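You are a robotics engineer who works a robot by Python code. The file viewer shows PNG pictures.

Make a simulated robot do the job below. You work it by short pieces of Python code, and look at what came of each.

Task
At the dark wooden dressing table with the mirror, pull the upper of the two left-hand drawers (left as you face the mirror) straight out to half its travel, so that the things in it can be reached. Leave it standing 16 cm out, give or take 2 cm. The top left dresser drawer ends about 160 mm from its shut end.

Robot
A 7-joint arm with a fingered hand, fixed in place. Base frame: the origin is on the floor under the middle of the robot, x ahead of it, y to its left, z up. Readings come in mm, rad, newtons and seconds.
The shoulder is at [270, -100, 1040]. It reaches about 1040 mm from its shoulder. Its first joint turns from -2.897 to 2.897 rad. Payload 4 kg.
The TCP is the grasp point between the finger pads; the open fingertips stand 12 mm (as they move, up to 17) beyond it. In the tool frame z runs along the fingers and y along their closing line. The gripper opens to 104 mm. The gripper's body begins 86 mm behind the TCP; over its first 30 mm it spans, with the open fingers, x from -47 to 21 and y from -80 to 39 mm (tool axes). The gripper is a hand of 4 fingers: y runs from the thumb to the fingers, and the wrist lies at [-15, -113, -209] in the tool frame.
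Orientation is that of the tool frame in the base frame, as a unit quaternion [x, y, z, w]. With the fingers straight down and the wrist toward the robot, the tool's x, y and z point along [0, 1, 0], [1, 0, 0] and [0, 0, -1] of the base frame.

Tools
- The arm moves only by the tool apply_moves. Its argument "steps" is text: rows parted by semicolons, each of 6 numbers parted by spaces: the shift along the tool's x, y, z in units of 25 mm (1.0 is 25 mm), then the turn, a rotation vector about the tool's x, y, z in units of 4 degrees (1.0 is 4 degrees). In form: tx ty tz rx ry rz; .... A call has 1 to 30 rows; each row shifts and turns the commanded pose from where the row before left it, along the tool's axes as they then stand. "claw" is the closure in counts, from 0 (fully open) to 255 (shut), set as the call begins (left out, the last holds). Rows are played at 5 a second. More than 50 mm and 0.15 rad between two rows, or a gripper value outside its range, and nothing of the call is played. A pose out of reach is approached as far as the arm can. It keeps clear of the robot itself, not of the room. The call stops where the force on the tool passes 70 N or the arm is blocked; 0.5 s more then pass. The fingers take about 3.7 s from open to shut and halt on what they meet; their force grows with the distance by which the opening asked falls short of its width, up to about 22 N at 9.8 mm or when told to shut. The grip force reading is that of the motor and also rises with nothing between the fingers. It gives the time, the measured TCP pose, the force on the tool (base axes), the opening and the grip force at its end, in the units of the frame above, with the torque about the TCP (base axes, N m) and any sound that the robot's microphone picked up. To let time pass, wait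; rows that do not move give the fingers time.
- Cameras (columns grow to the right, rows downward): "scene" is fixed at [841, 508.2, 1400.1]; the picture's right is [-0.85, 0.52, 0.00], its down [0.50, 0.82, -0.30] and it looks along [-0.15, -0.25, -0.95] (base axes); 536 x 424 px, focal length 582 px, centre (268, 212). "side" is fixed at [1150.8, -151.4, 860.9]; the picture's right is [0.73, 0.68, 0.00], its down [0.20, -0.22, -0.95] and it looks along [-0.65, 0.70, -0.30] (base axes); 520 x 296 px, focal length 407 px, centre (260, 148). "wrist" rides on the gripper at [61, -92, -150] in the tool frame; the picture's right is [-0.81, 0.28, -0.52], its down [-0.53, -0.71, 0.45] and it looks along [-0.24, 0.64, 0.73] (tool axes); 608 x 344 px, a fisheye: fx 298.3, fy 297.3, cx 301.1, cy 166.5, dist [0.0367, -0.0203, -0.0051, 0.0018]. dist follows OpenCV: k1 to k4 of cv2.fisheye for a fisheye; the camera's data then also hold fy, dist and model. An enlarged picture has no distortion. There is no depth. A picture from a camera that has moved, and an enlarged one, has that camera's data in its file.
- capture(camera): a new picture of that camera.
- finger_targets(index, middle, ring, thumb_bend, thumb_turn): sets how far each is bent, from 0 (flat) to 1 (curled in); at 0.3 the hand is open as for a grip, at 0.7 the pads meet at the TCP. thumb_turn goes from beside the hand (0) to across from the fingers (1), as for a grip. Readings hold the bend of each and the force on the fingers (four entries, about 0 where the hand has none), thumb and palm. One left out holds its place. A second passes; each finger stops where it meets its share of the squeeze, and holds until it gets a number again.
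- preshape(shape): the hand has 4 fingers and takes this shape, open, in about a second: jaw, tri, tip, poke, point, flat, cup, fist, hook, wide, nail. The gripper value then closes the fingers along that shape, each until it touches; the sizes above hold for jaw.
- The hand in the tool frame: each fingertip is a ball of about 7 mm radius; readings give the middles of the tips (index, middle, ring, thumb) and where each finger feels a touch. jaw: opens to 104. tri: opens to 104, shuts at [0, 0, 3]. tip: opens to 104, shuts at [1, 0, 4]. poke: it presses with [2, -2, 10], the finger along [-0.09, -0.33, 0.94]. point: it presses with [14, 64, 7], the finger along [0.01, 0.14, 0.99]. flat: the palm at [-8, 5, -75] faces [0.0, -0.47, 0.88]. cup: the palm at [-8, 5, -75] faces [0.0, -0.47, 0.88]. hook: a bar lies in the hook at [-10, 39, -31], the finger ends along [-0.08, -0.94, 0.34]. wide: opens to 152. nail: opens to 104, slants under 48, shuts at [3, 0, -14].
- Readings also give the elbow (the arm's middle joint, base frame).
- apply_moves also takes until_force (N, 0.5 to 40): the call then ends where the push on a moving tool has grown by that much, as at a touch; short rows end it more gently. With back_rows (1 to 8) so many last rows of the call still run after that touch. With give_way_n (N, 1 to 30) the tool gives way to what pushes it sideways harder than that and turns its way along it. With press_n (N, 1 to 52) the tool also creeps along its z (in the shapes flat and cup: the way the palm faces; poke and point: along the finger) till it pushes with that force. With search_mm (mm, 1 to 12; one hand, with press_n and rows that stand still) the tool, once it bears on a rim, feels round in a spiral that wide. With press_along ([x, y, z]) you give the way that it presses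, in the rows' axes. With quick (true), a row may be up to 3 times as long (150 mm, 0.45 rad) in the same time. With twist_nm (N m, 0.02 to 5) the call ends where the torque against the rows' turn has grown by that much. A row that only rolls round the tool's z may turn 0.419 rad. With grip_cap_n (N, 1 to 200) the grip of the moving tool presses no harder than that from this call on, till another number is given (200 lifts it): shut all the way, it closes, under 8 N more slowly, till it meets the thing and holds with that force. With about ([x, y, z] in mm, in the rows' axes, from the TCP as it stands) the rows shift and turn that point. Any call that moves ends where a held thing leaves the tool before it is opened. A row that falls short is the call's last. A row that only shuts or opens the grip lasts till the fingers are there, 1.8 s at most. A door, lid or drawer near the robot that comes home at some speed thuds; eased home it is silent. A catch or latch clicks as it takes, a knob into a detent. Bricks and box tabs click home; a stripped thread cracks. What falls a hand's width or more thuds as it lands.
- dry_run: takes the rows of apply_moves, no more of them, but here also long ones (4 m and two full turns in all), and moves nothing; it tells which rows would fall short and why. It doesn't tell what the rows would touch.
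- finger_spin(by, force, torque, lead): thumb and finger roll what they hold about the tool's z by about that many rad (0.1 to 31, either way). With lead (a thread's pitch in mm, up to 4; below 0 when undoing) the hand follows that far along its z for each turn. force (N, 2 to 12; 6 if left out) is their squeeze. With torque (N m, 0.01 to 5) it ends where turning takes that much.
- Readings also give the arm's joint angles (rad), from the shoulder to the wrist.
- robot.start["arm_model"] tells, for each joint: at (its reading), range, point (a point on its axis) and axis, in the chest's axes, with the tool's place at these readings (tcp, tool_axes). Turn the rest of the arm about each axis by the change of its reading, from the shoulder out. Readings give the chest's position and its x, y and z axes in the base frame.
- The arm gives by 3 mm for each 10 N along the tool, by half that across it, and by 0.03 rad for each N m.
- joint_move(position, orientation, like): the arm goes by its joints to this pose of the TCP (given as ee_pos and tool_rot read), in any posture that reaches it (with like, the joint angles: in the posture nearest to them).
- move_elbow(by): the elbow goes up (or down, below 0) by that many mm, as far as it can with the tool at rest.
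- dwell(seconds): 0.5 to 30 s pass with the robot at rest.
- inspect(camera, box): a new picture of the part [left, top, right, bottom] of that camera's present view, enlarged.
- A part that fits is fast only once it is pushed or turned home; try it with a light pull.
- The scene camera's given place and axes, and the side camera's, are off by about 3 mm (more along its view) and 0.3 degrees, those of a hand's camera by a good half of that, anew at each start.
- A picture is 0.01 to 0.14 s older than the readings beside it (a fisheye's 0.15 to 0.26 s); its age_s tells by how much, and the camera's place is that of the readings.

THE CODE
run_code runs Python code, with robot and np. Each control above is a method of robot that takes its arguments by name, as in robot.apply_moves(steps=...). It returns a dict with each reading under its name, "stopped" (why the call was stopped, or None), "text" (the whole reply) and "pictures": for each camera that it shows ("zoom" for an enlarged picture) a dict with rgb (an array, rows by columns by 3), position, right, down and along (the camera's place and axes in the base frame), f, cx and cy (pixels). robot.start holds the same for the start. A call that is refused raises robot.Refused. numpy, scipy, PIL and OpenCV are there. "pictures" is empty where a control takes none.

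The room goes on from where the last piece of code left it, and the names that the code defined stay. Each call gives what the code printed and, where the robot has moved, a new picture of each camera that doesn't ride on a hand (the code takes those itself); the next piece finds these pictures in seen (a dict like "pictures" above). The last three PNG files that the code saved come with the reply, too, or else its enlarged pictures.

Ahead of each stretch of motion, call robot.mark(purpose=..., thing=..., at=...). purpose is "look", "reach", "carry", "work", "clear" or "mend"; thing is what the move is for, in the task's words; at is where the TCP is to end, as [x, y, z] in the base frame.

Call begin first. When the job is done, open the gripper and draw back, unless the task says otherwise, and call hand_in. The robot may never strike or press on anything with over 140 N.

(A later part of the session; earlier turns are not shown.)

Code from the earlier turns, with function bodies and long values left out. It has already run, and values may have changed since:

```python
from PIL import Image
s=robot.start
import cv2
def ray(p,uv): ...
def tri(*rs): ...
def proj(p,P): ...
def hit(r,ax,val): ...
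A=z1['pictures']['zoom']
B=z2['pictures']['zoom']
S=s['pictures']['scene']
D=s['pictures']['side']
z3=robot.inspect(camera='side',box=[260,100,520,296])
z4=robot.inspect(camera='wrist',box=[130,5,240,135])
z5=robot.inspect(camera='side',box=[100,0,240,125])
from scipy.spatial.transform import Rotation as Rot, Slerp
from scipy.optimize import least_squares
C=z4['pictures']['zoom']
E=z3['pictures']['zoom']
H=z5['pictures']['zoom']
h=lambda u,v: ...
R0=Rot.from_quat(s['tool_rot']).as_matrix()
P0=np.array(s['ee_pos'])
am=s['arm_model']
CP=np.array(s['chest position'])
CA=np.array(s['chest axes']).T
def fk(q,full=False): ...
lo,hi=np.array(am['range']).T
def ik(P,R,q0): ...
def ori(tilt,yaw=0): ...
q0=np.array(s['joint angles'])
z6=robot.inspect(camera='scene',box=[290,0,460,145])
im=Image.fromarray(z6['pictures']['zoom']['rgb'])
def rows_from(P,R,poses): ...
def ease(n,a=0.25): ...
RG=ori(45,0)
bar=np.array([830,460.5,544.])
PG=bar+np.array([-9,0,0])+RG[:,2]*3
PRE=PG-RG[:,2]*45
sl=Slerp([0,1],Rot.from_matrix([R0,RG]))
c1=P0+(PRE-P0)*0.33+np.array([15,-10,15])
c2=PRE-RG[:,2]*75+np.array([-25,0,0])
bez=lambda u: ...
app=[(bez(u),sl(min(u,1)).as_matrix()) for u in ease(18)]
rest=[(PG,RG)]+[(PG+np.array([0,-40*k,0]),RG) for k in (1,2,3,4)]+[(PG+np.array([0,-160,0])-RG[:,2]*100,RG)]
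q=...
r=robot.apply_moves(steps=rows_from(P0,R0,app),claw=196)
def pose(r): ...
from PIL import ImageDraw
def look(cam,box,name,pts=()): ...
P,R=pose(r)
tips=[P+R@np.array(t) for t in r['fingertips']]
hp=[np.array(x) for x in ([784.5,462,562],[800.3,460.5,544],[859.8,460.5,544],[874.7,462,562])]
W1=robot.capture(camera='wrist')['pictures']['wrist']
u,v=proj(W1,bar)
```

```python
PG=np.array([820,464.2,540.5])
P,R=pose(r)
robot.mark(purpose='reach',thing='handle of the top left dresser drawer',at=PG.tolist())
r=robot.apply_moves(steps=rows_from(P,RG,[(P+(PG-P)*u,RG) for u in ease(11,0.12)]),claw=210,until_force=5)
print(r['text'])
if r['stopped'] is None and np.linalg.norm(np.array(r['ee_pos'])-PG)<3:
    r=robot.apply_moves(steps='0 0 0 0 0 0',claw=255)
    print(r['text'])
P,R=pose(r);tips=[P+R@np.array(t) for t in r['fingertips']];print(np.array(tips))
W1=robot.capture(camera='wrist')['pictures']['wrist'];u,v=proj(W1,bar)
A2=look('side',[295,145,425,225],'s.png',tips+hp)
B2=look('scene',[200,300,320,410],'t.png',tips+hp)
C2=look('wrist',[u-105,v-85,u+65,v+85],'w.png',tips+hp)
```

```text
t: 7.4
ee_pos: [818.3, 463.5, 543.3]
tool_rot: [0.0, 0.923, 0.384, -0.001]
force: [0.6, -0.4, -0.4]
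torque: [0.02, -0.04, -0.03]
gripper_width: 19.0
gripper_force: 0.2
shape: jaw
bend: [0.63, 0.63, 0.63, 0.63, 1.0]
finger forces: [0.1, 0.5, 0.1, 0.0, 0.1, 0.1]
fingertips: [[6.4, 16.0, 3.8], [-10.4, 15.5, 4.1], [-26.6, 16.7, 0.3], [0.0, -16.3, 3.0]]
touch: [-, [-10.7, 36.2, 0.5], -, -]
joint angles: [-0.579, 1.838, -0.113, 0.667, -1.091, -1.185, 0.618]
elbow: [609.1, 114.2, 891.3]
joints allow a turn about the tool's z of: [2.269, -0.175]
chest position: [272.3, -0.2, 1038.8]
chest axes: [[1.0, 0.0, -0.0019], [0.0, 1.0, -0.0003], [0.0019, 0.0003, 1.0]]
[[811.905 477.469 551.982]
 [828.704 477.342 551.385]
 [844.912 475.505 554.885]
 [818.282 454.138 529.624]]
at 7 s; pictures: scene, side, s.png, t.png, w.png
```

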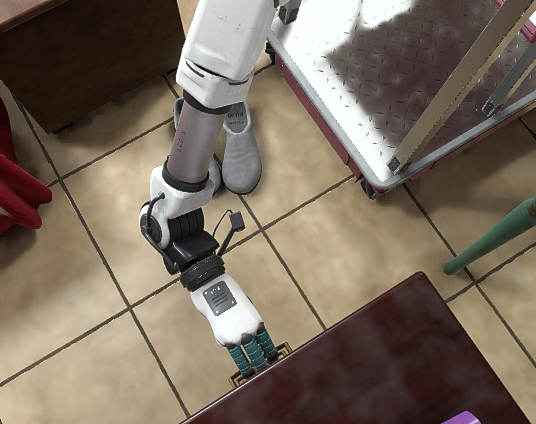

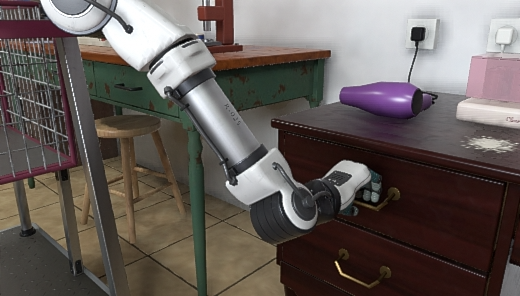

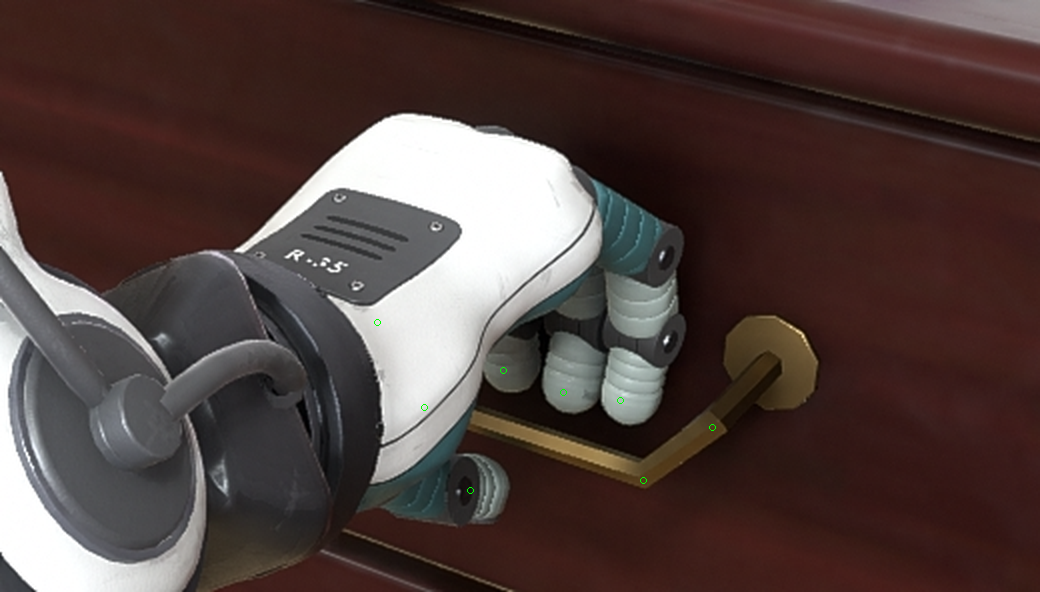

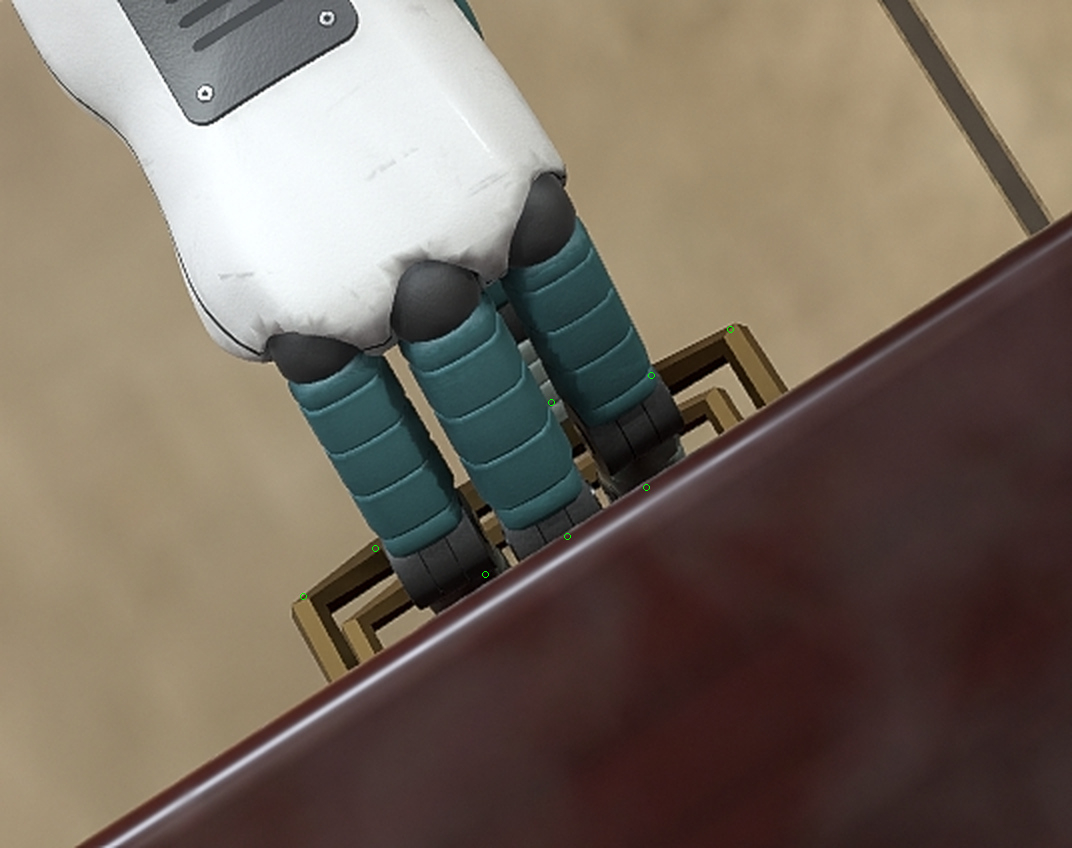

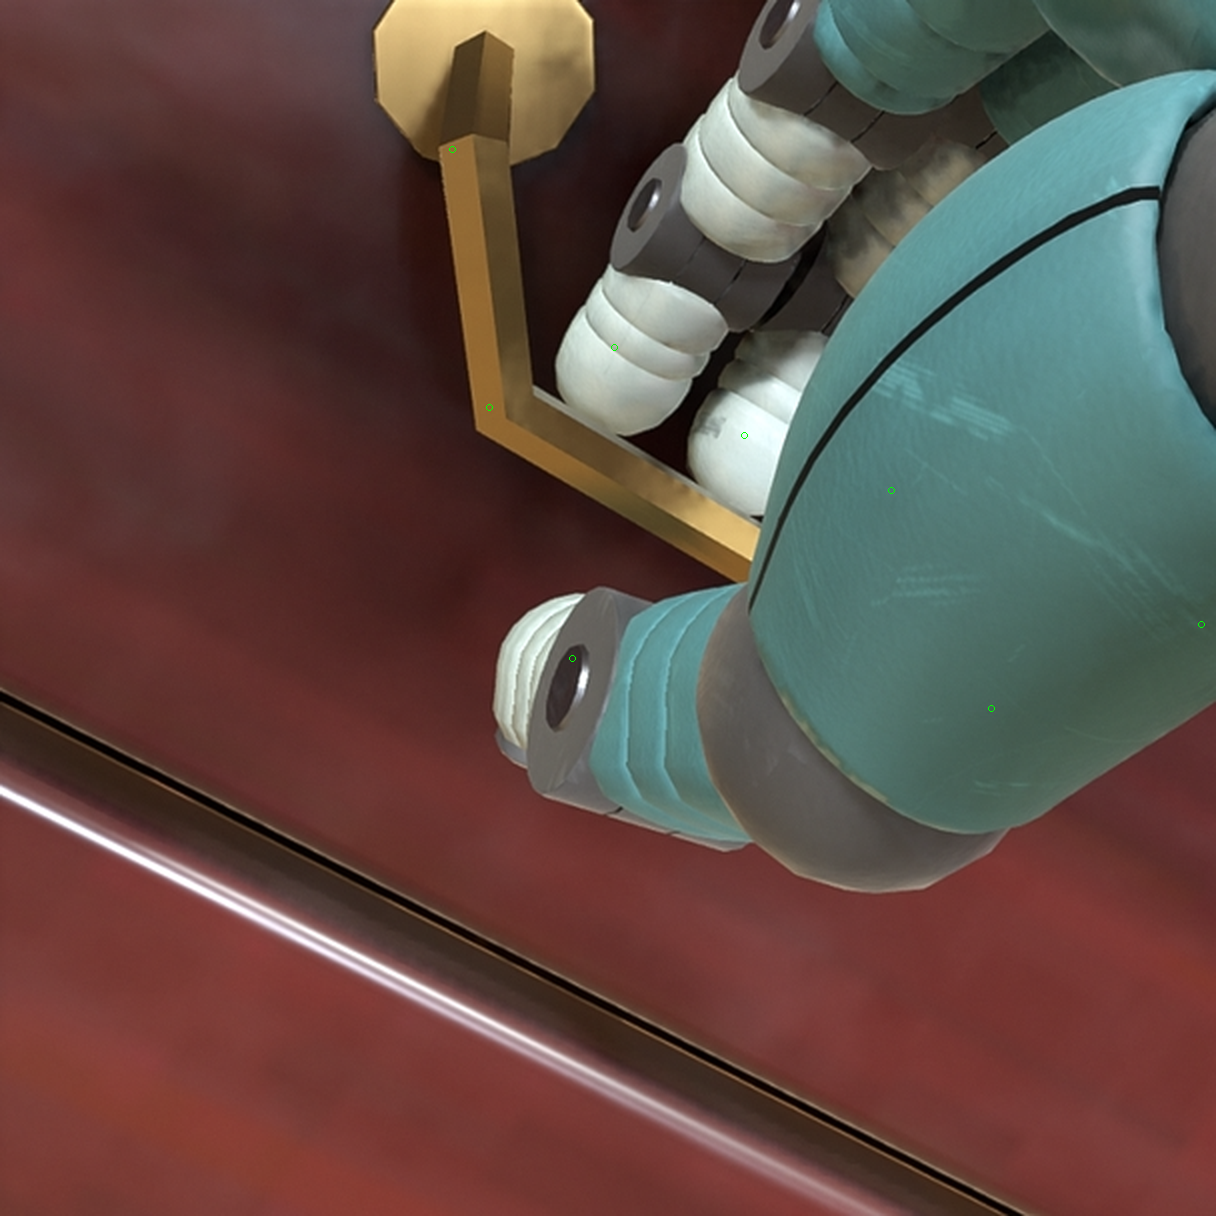

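```python
P,R=pose(r)
r=robot.apply_moves(steps=rows_from(P,RG,[(P+np.array([0,-0.3,-2.6])*u,RG) for u in (0.5,1,1,1,1)]),claw=255)
print(r['text'])
P,R=pose(r);tips=[P+R@np.array(t) for t in r['fingertips']];print(np.array(tips))
A3=look('side',[295,145,425,225],'s.png',tips+hp)
C3=look('wrist',[u-105,v-85,u+65,v+85],'w.png',tips+hp)
```

```text
t: 8.9
ee_pos: [819.6, 465.0, 536.7]
tool_rot: [0.001, 0.924, 0.382, -0.001]
force: [2.2, 3.4, -0.7]
mean force: [0.52, 1.22, -0.02]
torque: [0.02, 0.01, 0.05]
gripper_width: 0.3
gripper_force: 22.1
shape: jaw
bend: [0.71, 0.72, 0.71, 0.72, 1.0]
finger forces: [10.6, 0.0, 1.9, 0.0, 17.0, 0.0]
fingertips: [[7.3, 2.6, 2.1], [-11.2, 0.3, 2.4], [-26.8, 4.0, 0.1], [0.2, -4.6, 1.8]]
touch: [[7.6, 2.4, -3.4], -, [-28.5, 3.1, -6.3], [-0.7, -2.1, -4.8]]
joint angles: [-0.579, 1.857, -0.115, 0.635, -1.094, -1.178, 0.632]
elbow: [605.1, 114.3, 882.5]
joints allow a turn about the tool's z of: [2.269, -0.175]
chest position: [273.3, 1.7, 1039.0]
chest axes: [[1.0, 0.0, -0.0022], [0.0, 1.0, -0.0006], [0.0022, 0.0006, 1.0]]
[[812.305 468.332 537.068]
 [830.798 466.895 535.183]
 [846.41  467.874 539.384]
 [819.386 463.014 532.178]]
at 9 s; pictures: scene, side, s.png, w.png
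```

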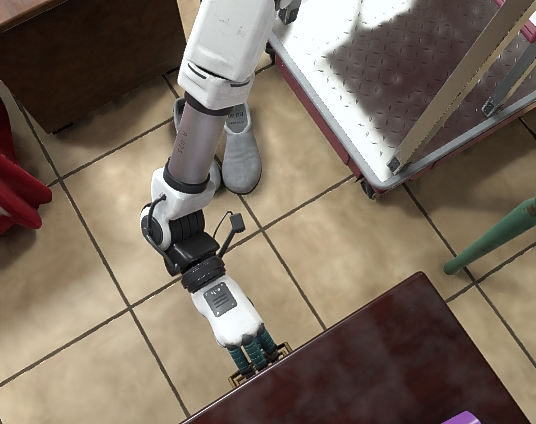

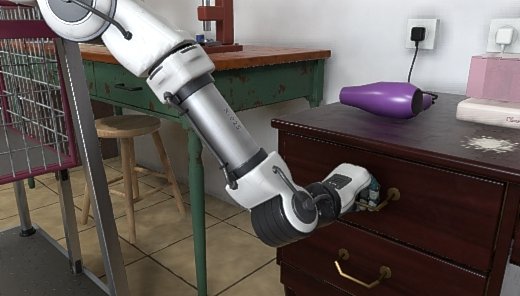

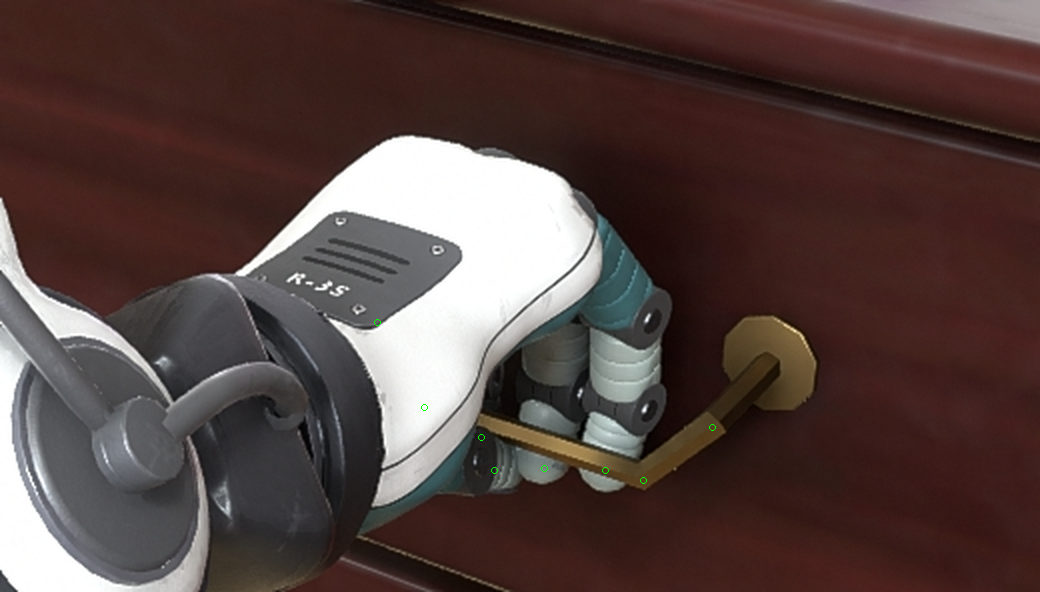

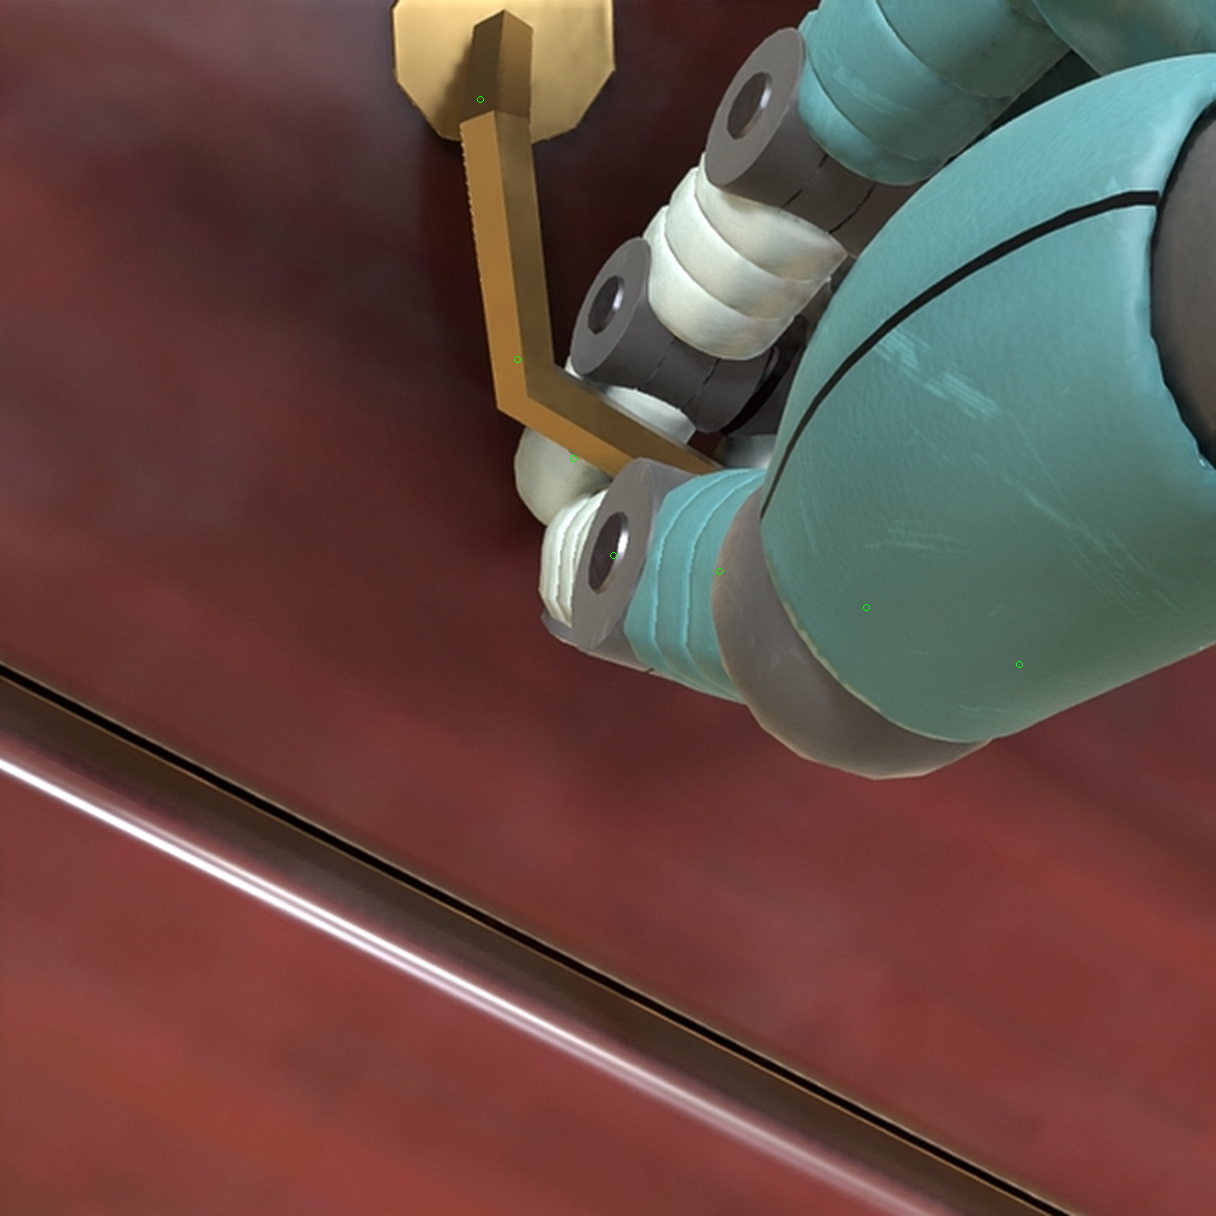

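```python
P,R=pose(r);Pgrip=P.copy()
PE=P+np.array([0.3,-162,0])
robot.mark(purpose='work',thing='top left dresser drawer',at=PE.round(1).tolist())
r=robot.apply_moves(steps=rows_from(P,RG,[(P+(PE-P)*k,RG) for k in ease(22,0.25)]))
print(r['text'],r['stopped'])
P,R=pose(r);tips=[P+R@np.array(t) for t in r['fingertips']];print(P-Pgrip)
hp2=[x+np.array([0,-160,0]) for x in hp]
uu,vv=proj(D,bar+[0,-160,0]);A4=look('side',[uu-75,vv-50,uu+75,vv+35],'s.png',tips+hp2)
uu,vv=proj(S,bar+[0,-160,0]);B4=look('scene',[uu-60,vv-45,uu+60,vv+55],'t.png',hp2)
C4=look('wrist',[u-105,v-85,u+65,v+85],'w.png',tips+hp2)
```

```text
t: 13.9
ee_pos: [818.3, 302.4, 537.5]
tool_rot: [-0.001, 0.924, 0.383, -0.003]
force: [-1.0, 2.8, -2.7]
torque: [0.03, -0.05, 0.12]
gripper_width: 0.3
gripper_force: 21.7
shape: jaw
bend: [0.71, 0.72, 0.71, 0.72, 1.0]
finger forces: [0.0, 0.1, 3.3, 0.0, 22.9, 0.0]
fingertips: [[3.8, 3.6, 4.0], [-9.6, 1.0, 2.3], [-28.3, 2.7, 0.7], [0.2, -4.6, 1.8]]
touch: [-, -, [-28.5, 2.3, -5.4], [0.3, -0.7, -1.4]]
joint angles: [-0.408, 1.717, -0.18, 1.059, -1.161, -1.445, 0.407]
elbow: [653.4, 55.9, 940.0]
joints allow a turn about the tool's z of: [4.887, -4.014]
chest position: [273.3, 1.2, 1039.0]
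chest axes: [[1.0, 0.0, -0.0022], [0.0, 1.0, -0.0002], [0.0022, 0.0002, 1.0]] None
[  -1.3 -162.6    0.8]
at 14 s; pictures: scene, side, s.png, t.png, w.png
```

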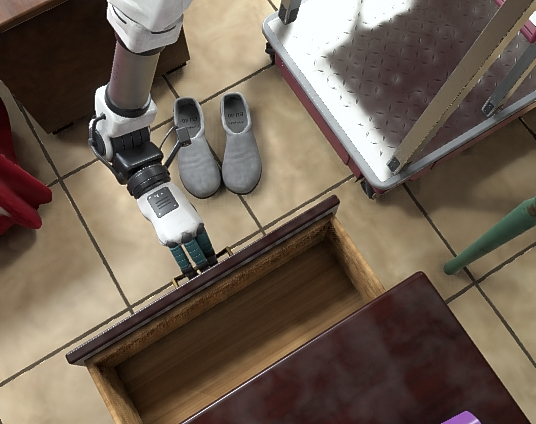

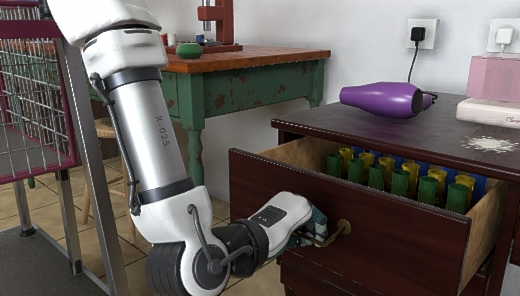

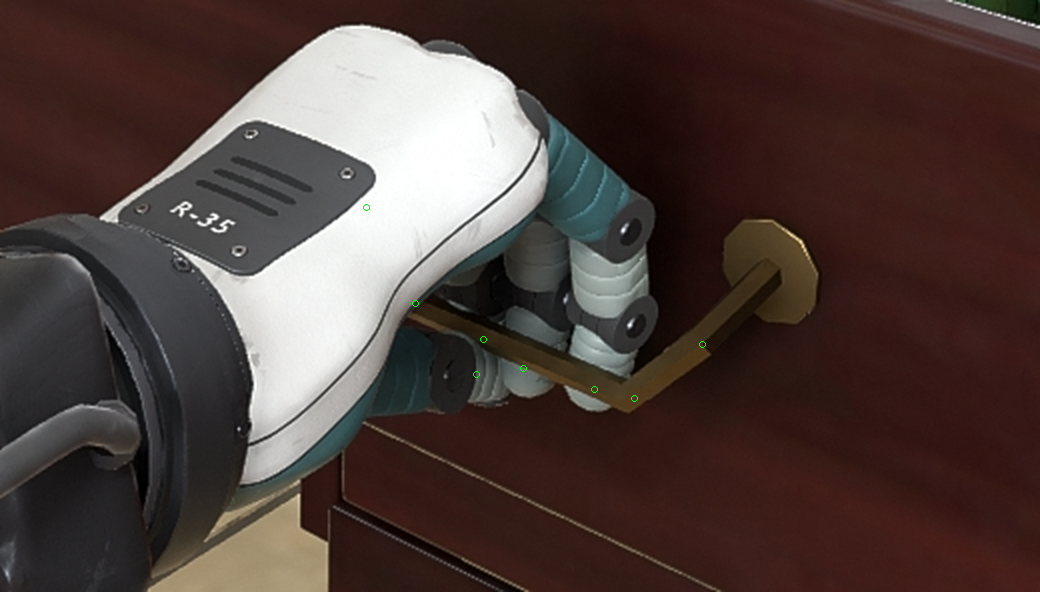

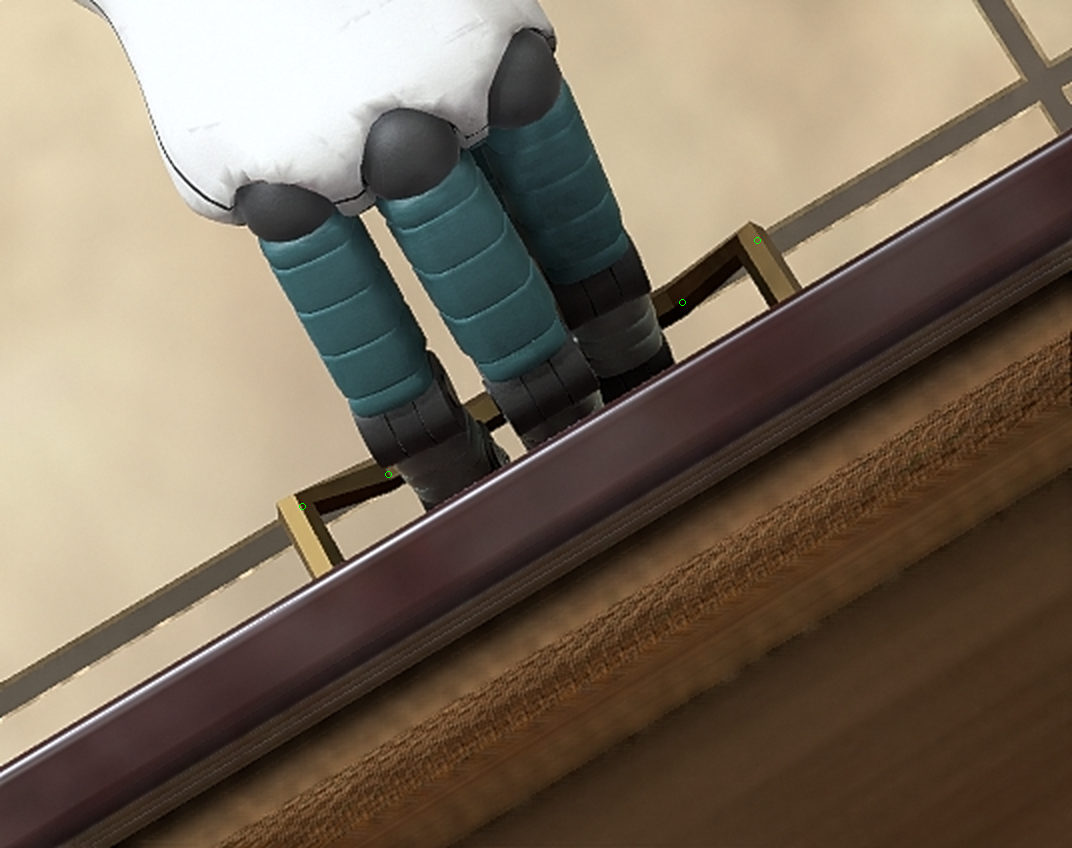

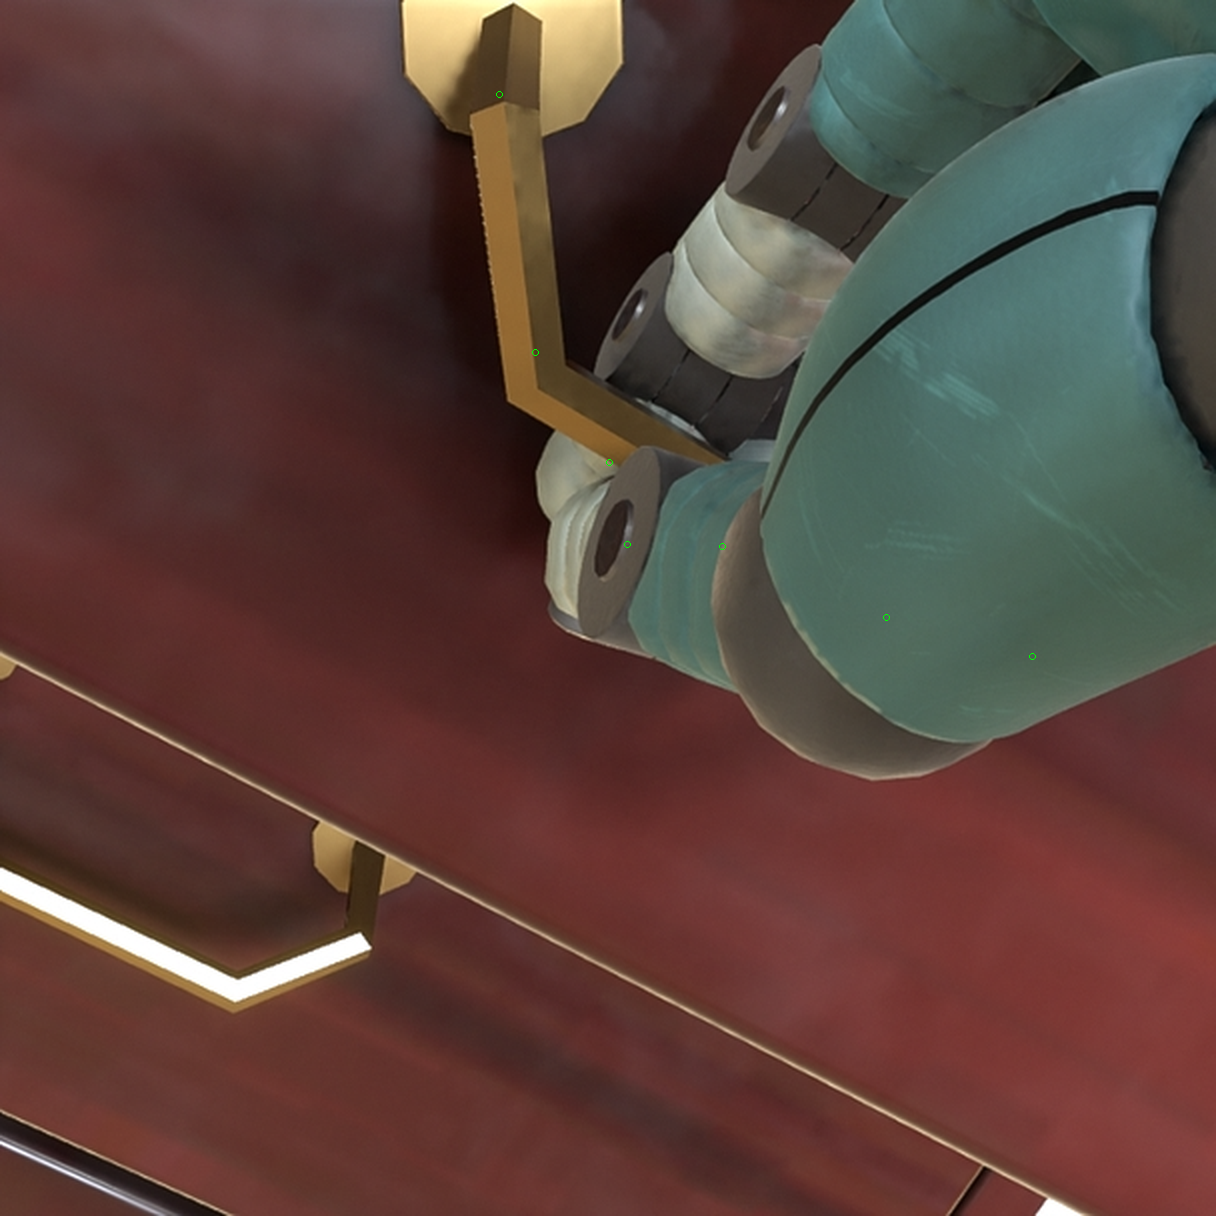

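```python
P,R=pose(r)
PB=P-RG[:,2]*130
robot.mark(purpose='clear',thing='handle of the top left dresser drawer',at=PB.round(1).tolist())
r=robot.apply_moves(steps='0 0 0 0 0 0',claw=220)
print(r['text'])
if r['gripper_width']>10:
    r=robot.apply_moves(steps=rows_from(P,RG,[(P+(PB-P)*k,RG) for k in ease(15,0.2)]),claw=0)
    print(r['text'],r['stopped'])
uu,vv=proj(D,bar+[0,-160,0]);A5=look('side',[uu-60,vv-40,uu+60,vv+28],'s.png',hp2)
uu,vv=proj(S,bar+[0,-160,0]);B5=look('scene',[uu-45,vv-35,uu+45,vv+35],'t.png',hp2)
E5=look('side',[270,70,520,230],'w.png')
```

```text
t: 15.2
ee_pos: [818.8, 303.4, 538.6]
tool_rot: [0.002, 0.924, 0.383, 0.0]
force: [0.0, -0.1, 0.0]
mean force: [-0.43, 1.34, -2.91]
torque: [-0.01, 0.04, 0.0]
gripper_width: 15.9
gripper_force: 0.0
shape: jaw
bend: [0.65, 0.65, 0.65, 0.64, 1.0]
finger forces: [0.0, 0.0, 0.0, 0.0, 0.1, 0.1]
fingertips: [[6.1, 13.9, 4.7], [-10.8, 14.4, 3.1], [-27.9, 15.3, -0.5], [-0.2, -14.9, 3.2]]
joint angles: [-0.407, 1.712, -0.18, 1.066, -1.159, -1.445, 0.405]
elbow: [650.9, 53.8, 941.8]
joints allow a turn about the tool's z of: [4.887, -4.014]
chest position: [272.7, -0.1, 1039.3]
chest axes: [[1.0, 0.0, -0.002], [0.0, 1.0, 0.0001], [0.002, -0.0001, 1.0]]
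t: 18.6
ee_pos: [819.9, 210.1, 630.7]
tool_rot: [0.001, 0.924, 0.383, -0.002]
force: [0.0, -0.3, 0.0]
torque: [-0.02, -0.03, -0.01]
gripper_width: 98.6
gripper_force: 0.0
shape: jaw
bend: [0.3, 0.3, 0.3, 0.34, 0.97]
finger forces: [0.0, 0.0, 0.0, 0.1, 0.1, 0.1]
fingertips: [[6.3, 57.8, 2.7], [-11.3, 58.0, 3.7], [-28.2, 58.6, -0.6], [1.5, -60.2, 1.1]]
joint angles: [-0.335, 1.477, -0.269, 1.407, -1.244, -1.604, 0.33]
elbow: [676.0, 27.9, 1039.8]
joints allow a turn about the tool's z of: [5.411, -3.665]
chest position: [272.7, -0.3, 1039.3]
chest axes: [[1.0, 0.0, -0.002], [0.0, 1.0, 0.0003], [0.002, -0.0003, 1.0]] None
at 19 s; pictures: scene, side, s.png, t.png, w.png
```

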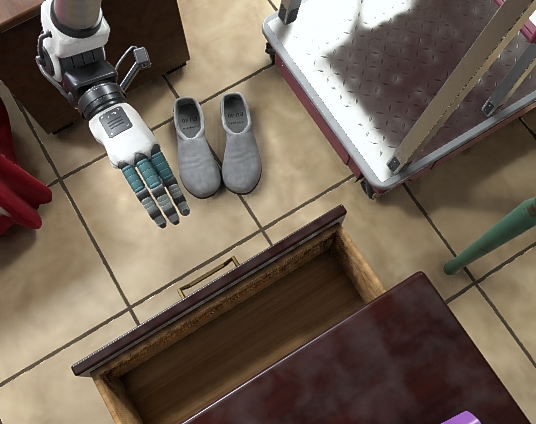

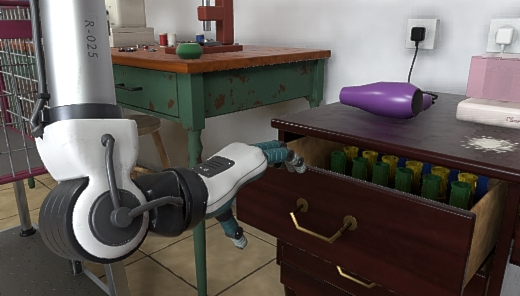

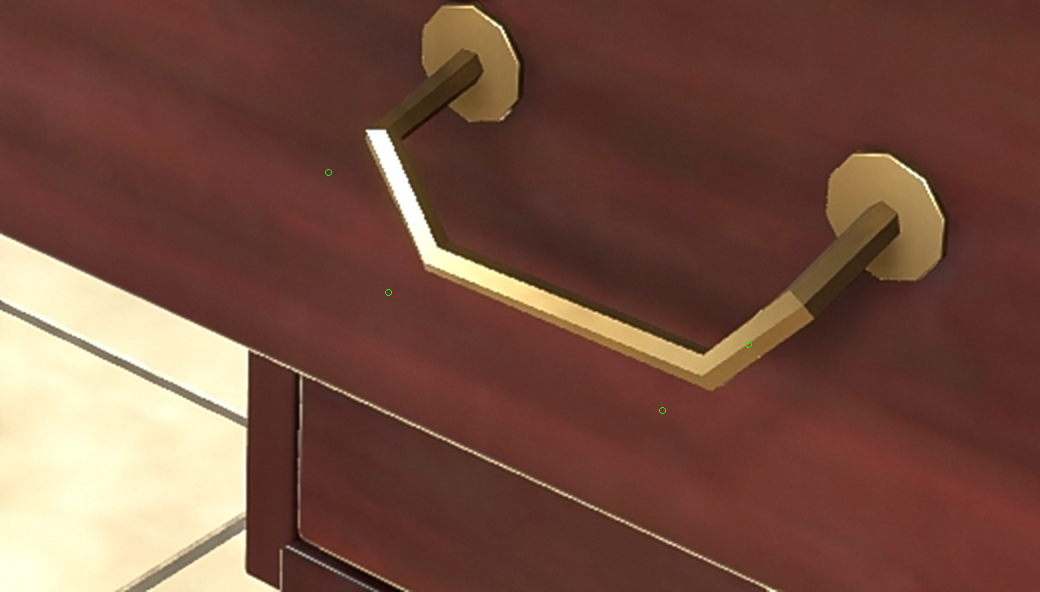

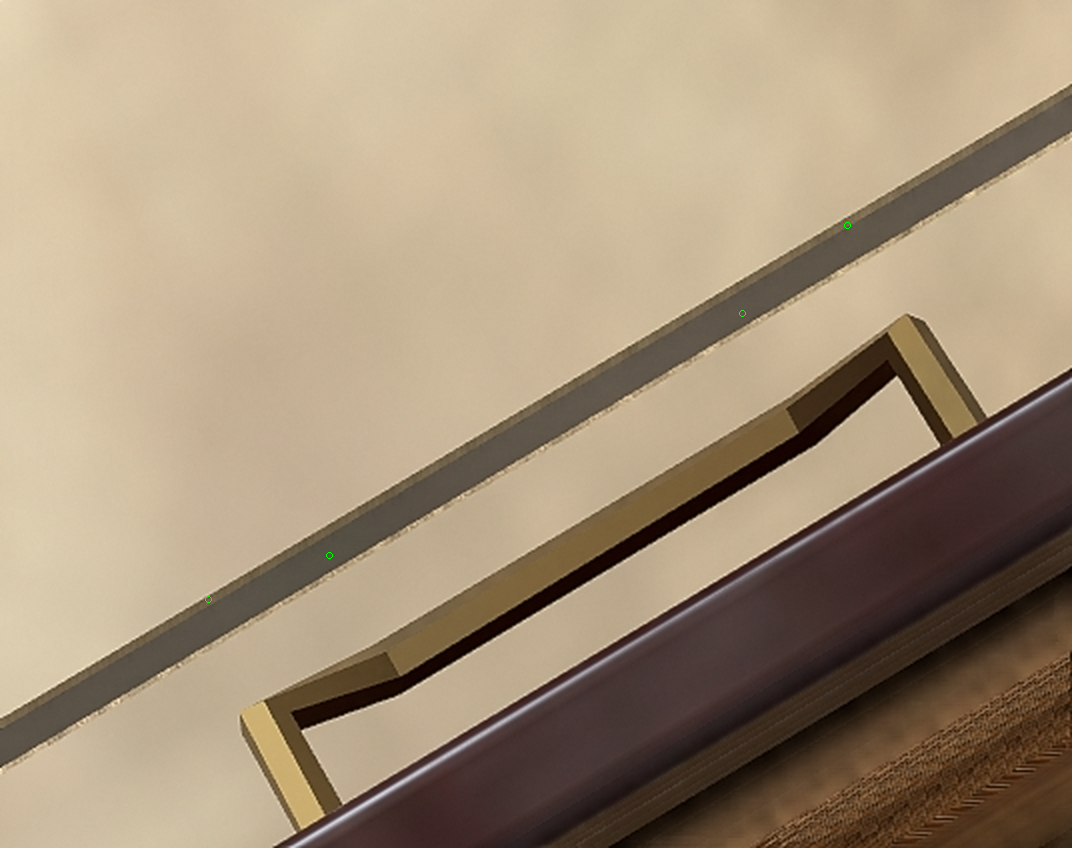

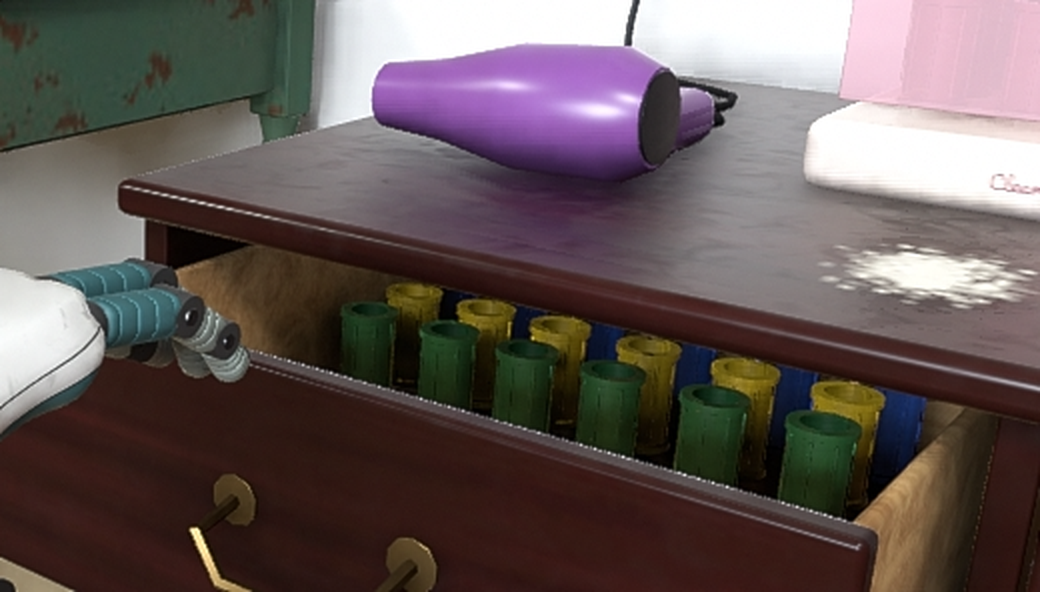

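```python
old={'Lcorner':((128,124),(421,88)),'Lbend':((154,179),(357,124)),'Rbend':((291,224),(148,260)),'Rcorner':((336,191),(93,295))}
new={'Lcorner':(h(383,135),h(904,335)),'Lbend':(h(436,256),h(799,424)),'Rbend':(h(707,371),h(392,667)),'Rcorner':(h(797,305),h(270,715))}
for n in old:
    a=tri(ray(A,old[n][0]),ray(B,old[n][1]));b=tri(ray(A5,new[n][0]),ray(B5,new[n][1]));print(n,a[0],b[0],b[0]-a[0],b[1])
print('lower handle',tri(ray(E,h(485,490)),ray(B,(405,135))),tri(ray(E,h(611,550)),ray(B,(129,309))))
print('upper handle',tri(ray(E,h(499,264)),ray(B,(421,88))),tri(ray(E,h(636,311)),ray(B,(93,295))))
r=robot.dwell(seconds=3);print(r['text'])
B6=look('scene',[uu-45,vv-35,uu+45,vv+35],'t.png',hp2)
W6=robot.capture(camera='wrist')['pictures']['wrist'];Image.fromarray(W6['rgb']).resize((1216,688),Image.LANCZOS).save('w.png')
g=lambda p:cv2.cvtColor(p['rgb'],cv2.COLOR_RGB2GRAY)
m=cv2.matchTemplate(g(B6),g(B5)[150:240,380:500],cv2.TM_CCOEFF_NORMED);print(cv2.minMaxLoc(m),'was (380,150)')
```

```text
Lcorner [784.56  463.811 563.956] [785.214 317.76  563.862] [   0.654 -146.051   -0.094] [0.5242165347719514, 0.5242165347717973]
Lbend [800.287 461.676 544.935] [800.424 316.095 544.894] [   0.138 -145.581   -0.041] [1.190780658188837, 1.1907806581888232]
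Rbend [859.645 462.95  544.285] [859.193 316.474 544.32 ] [  -0.452 -146.476    0.035] [0.9805994667952449, 0.980599466795252]
Rcorner [874.807 464.356 562.652] [874.616 318.16  562.464] [  -0.191 -146.196   -0.188] [0.6127460443483846, 0.6127460443481424]
lower handle (array([784.561, 464.019, 403.347]), [0.5132004638192554, 0.5132004638191306]) (array([874.373, 464.157, 401.327]), [0.45730867400903263, 0.4573086740089875])
upper handle (array([784.482, 463.762, 563.579]), [0.7030313088606703, 0.7030313088607494]) (array([874.644, 464.144, 560.707]), [0.35629971897799406, 0.35629971897797874])
t: 21.6
ee_pos: [819.9, 210.1, 630.7]
tool_rot: [0.001, 0.924, 0.383, -0.002]
force: [0.8, -0.4, 0.2]
mean force: [-0.16, -0.12, 0.15]
torque: [-0.01, 0.01, -0.03]
gripper_width: 98.6
gripper_force: 0.0
shape: jaw
bend: [0.3, 0.3, 0.3, 0.34, 0.97]
finger forces: [0.0, 0.0, 0.0, 0.1, 0.0, 0.0]
fingertips: [[6.3, 57.8, 2.7], [-11.3, 58.0, 3.7], [-28.2, 58.6, -0.6], [1.5, -60.2, 1.1]]
joint angles: [-0.335, 1.477, -0.267, 1.407, -1.244, -1.604, 0.332]
elbow: [676.0, 27.9, 1039.8]
chest position: [272.7, -0.3, 1039.3]
chest axes: [[1.0, 0.0, -0.002], [0.0, 1.0, 0.0003], [0.002, -0.0003, 1.0]]
(-0.43367427587509155, 0.9998633861541748, (394, 100), (380, 150)) was (380,150)
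at 22 s; pictures: scene, side, t.png, w.png
```

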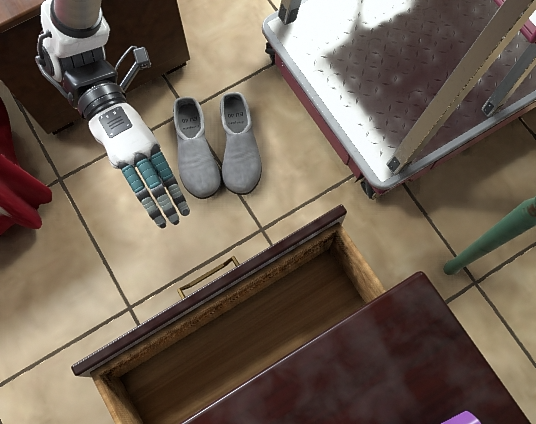

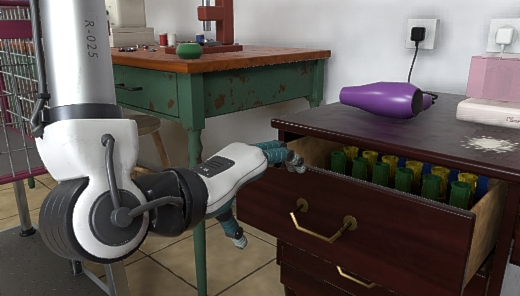

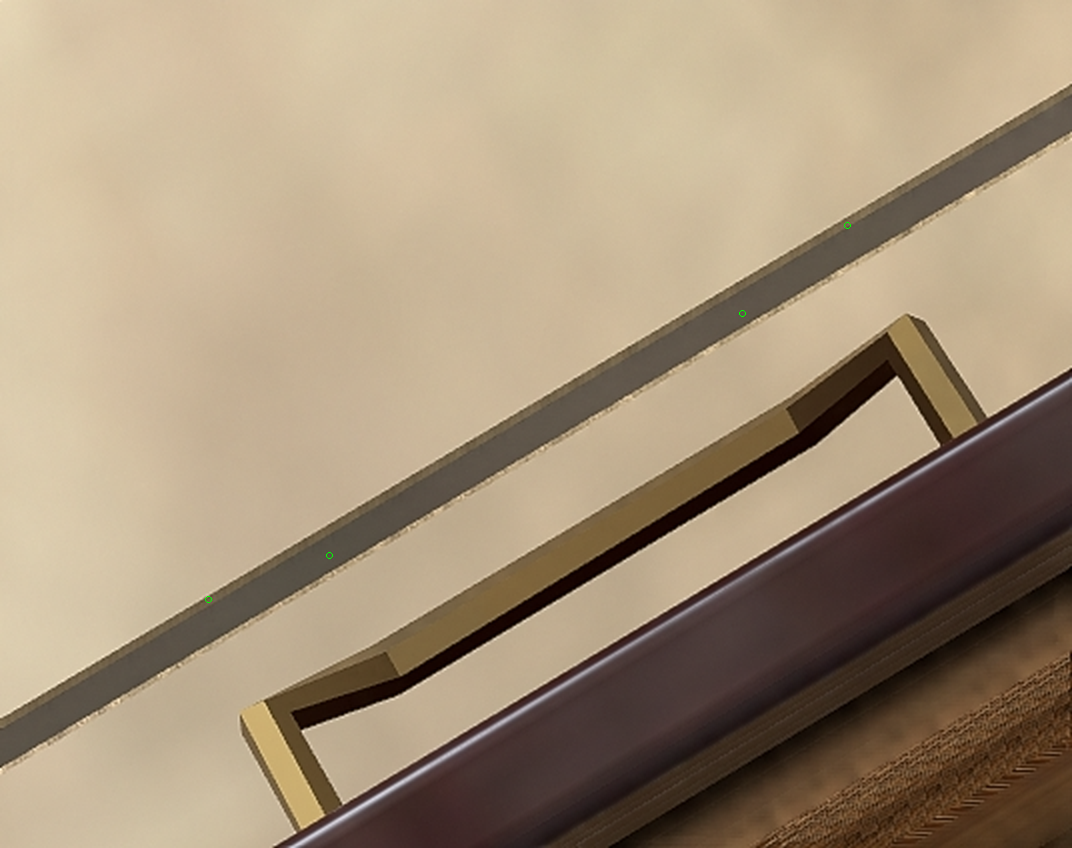

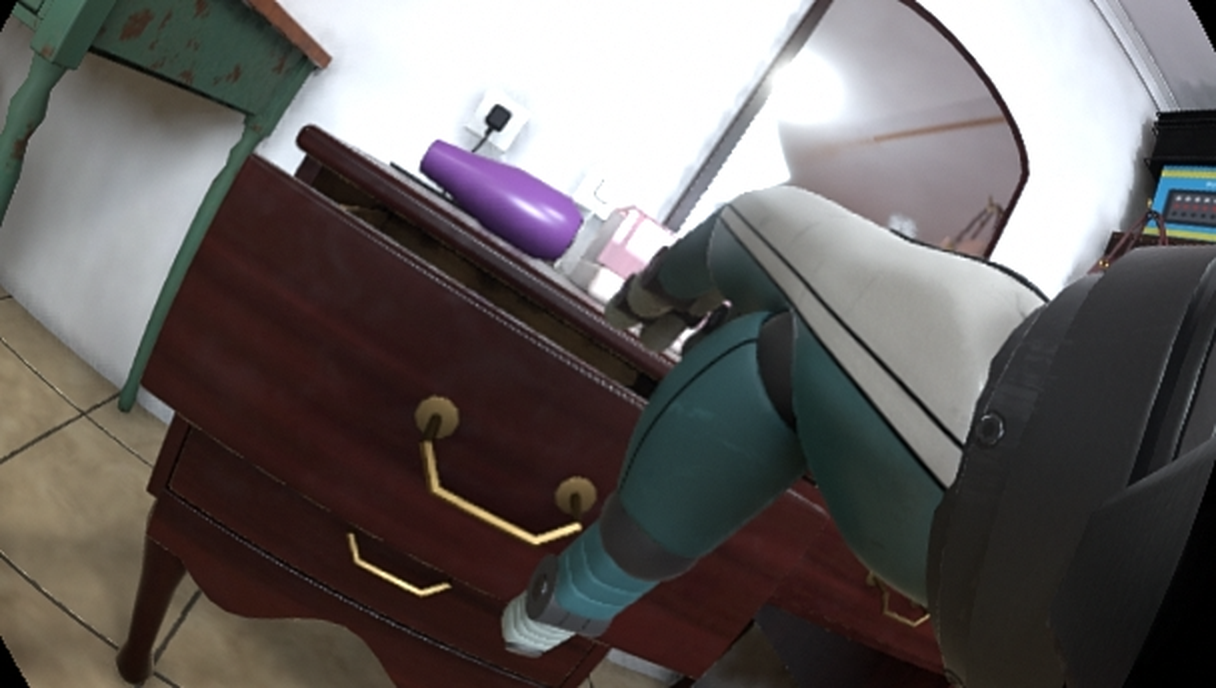

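Request:
hand_in()

```text
Handed in.
```

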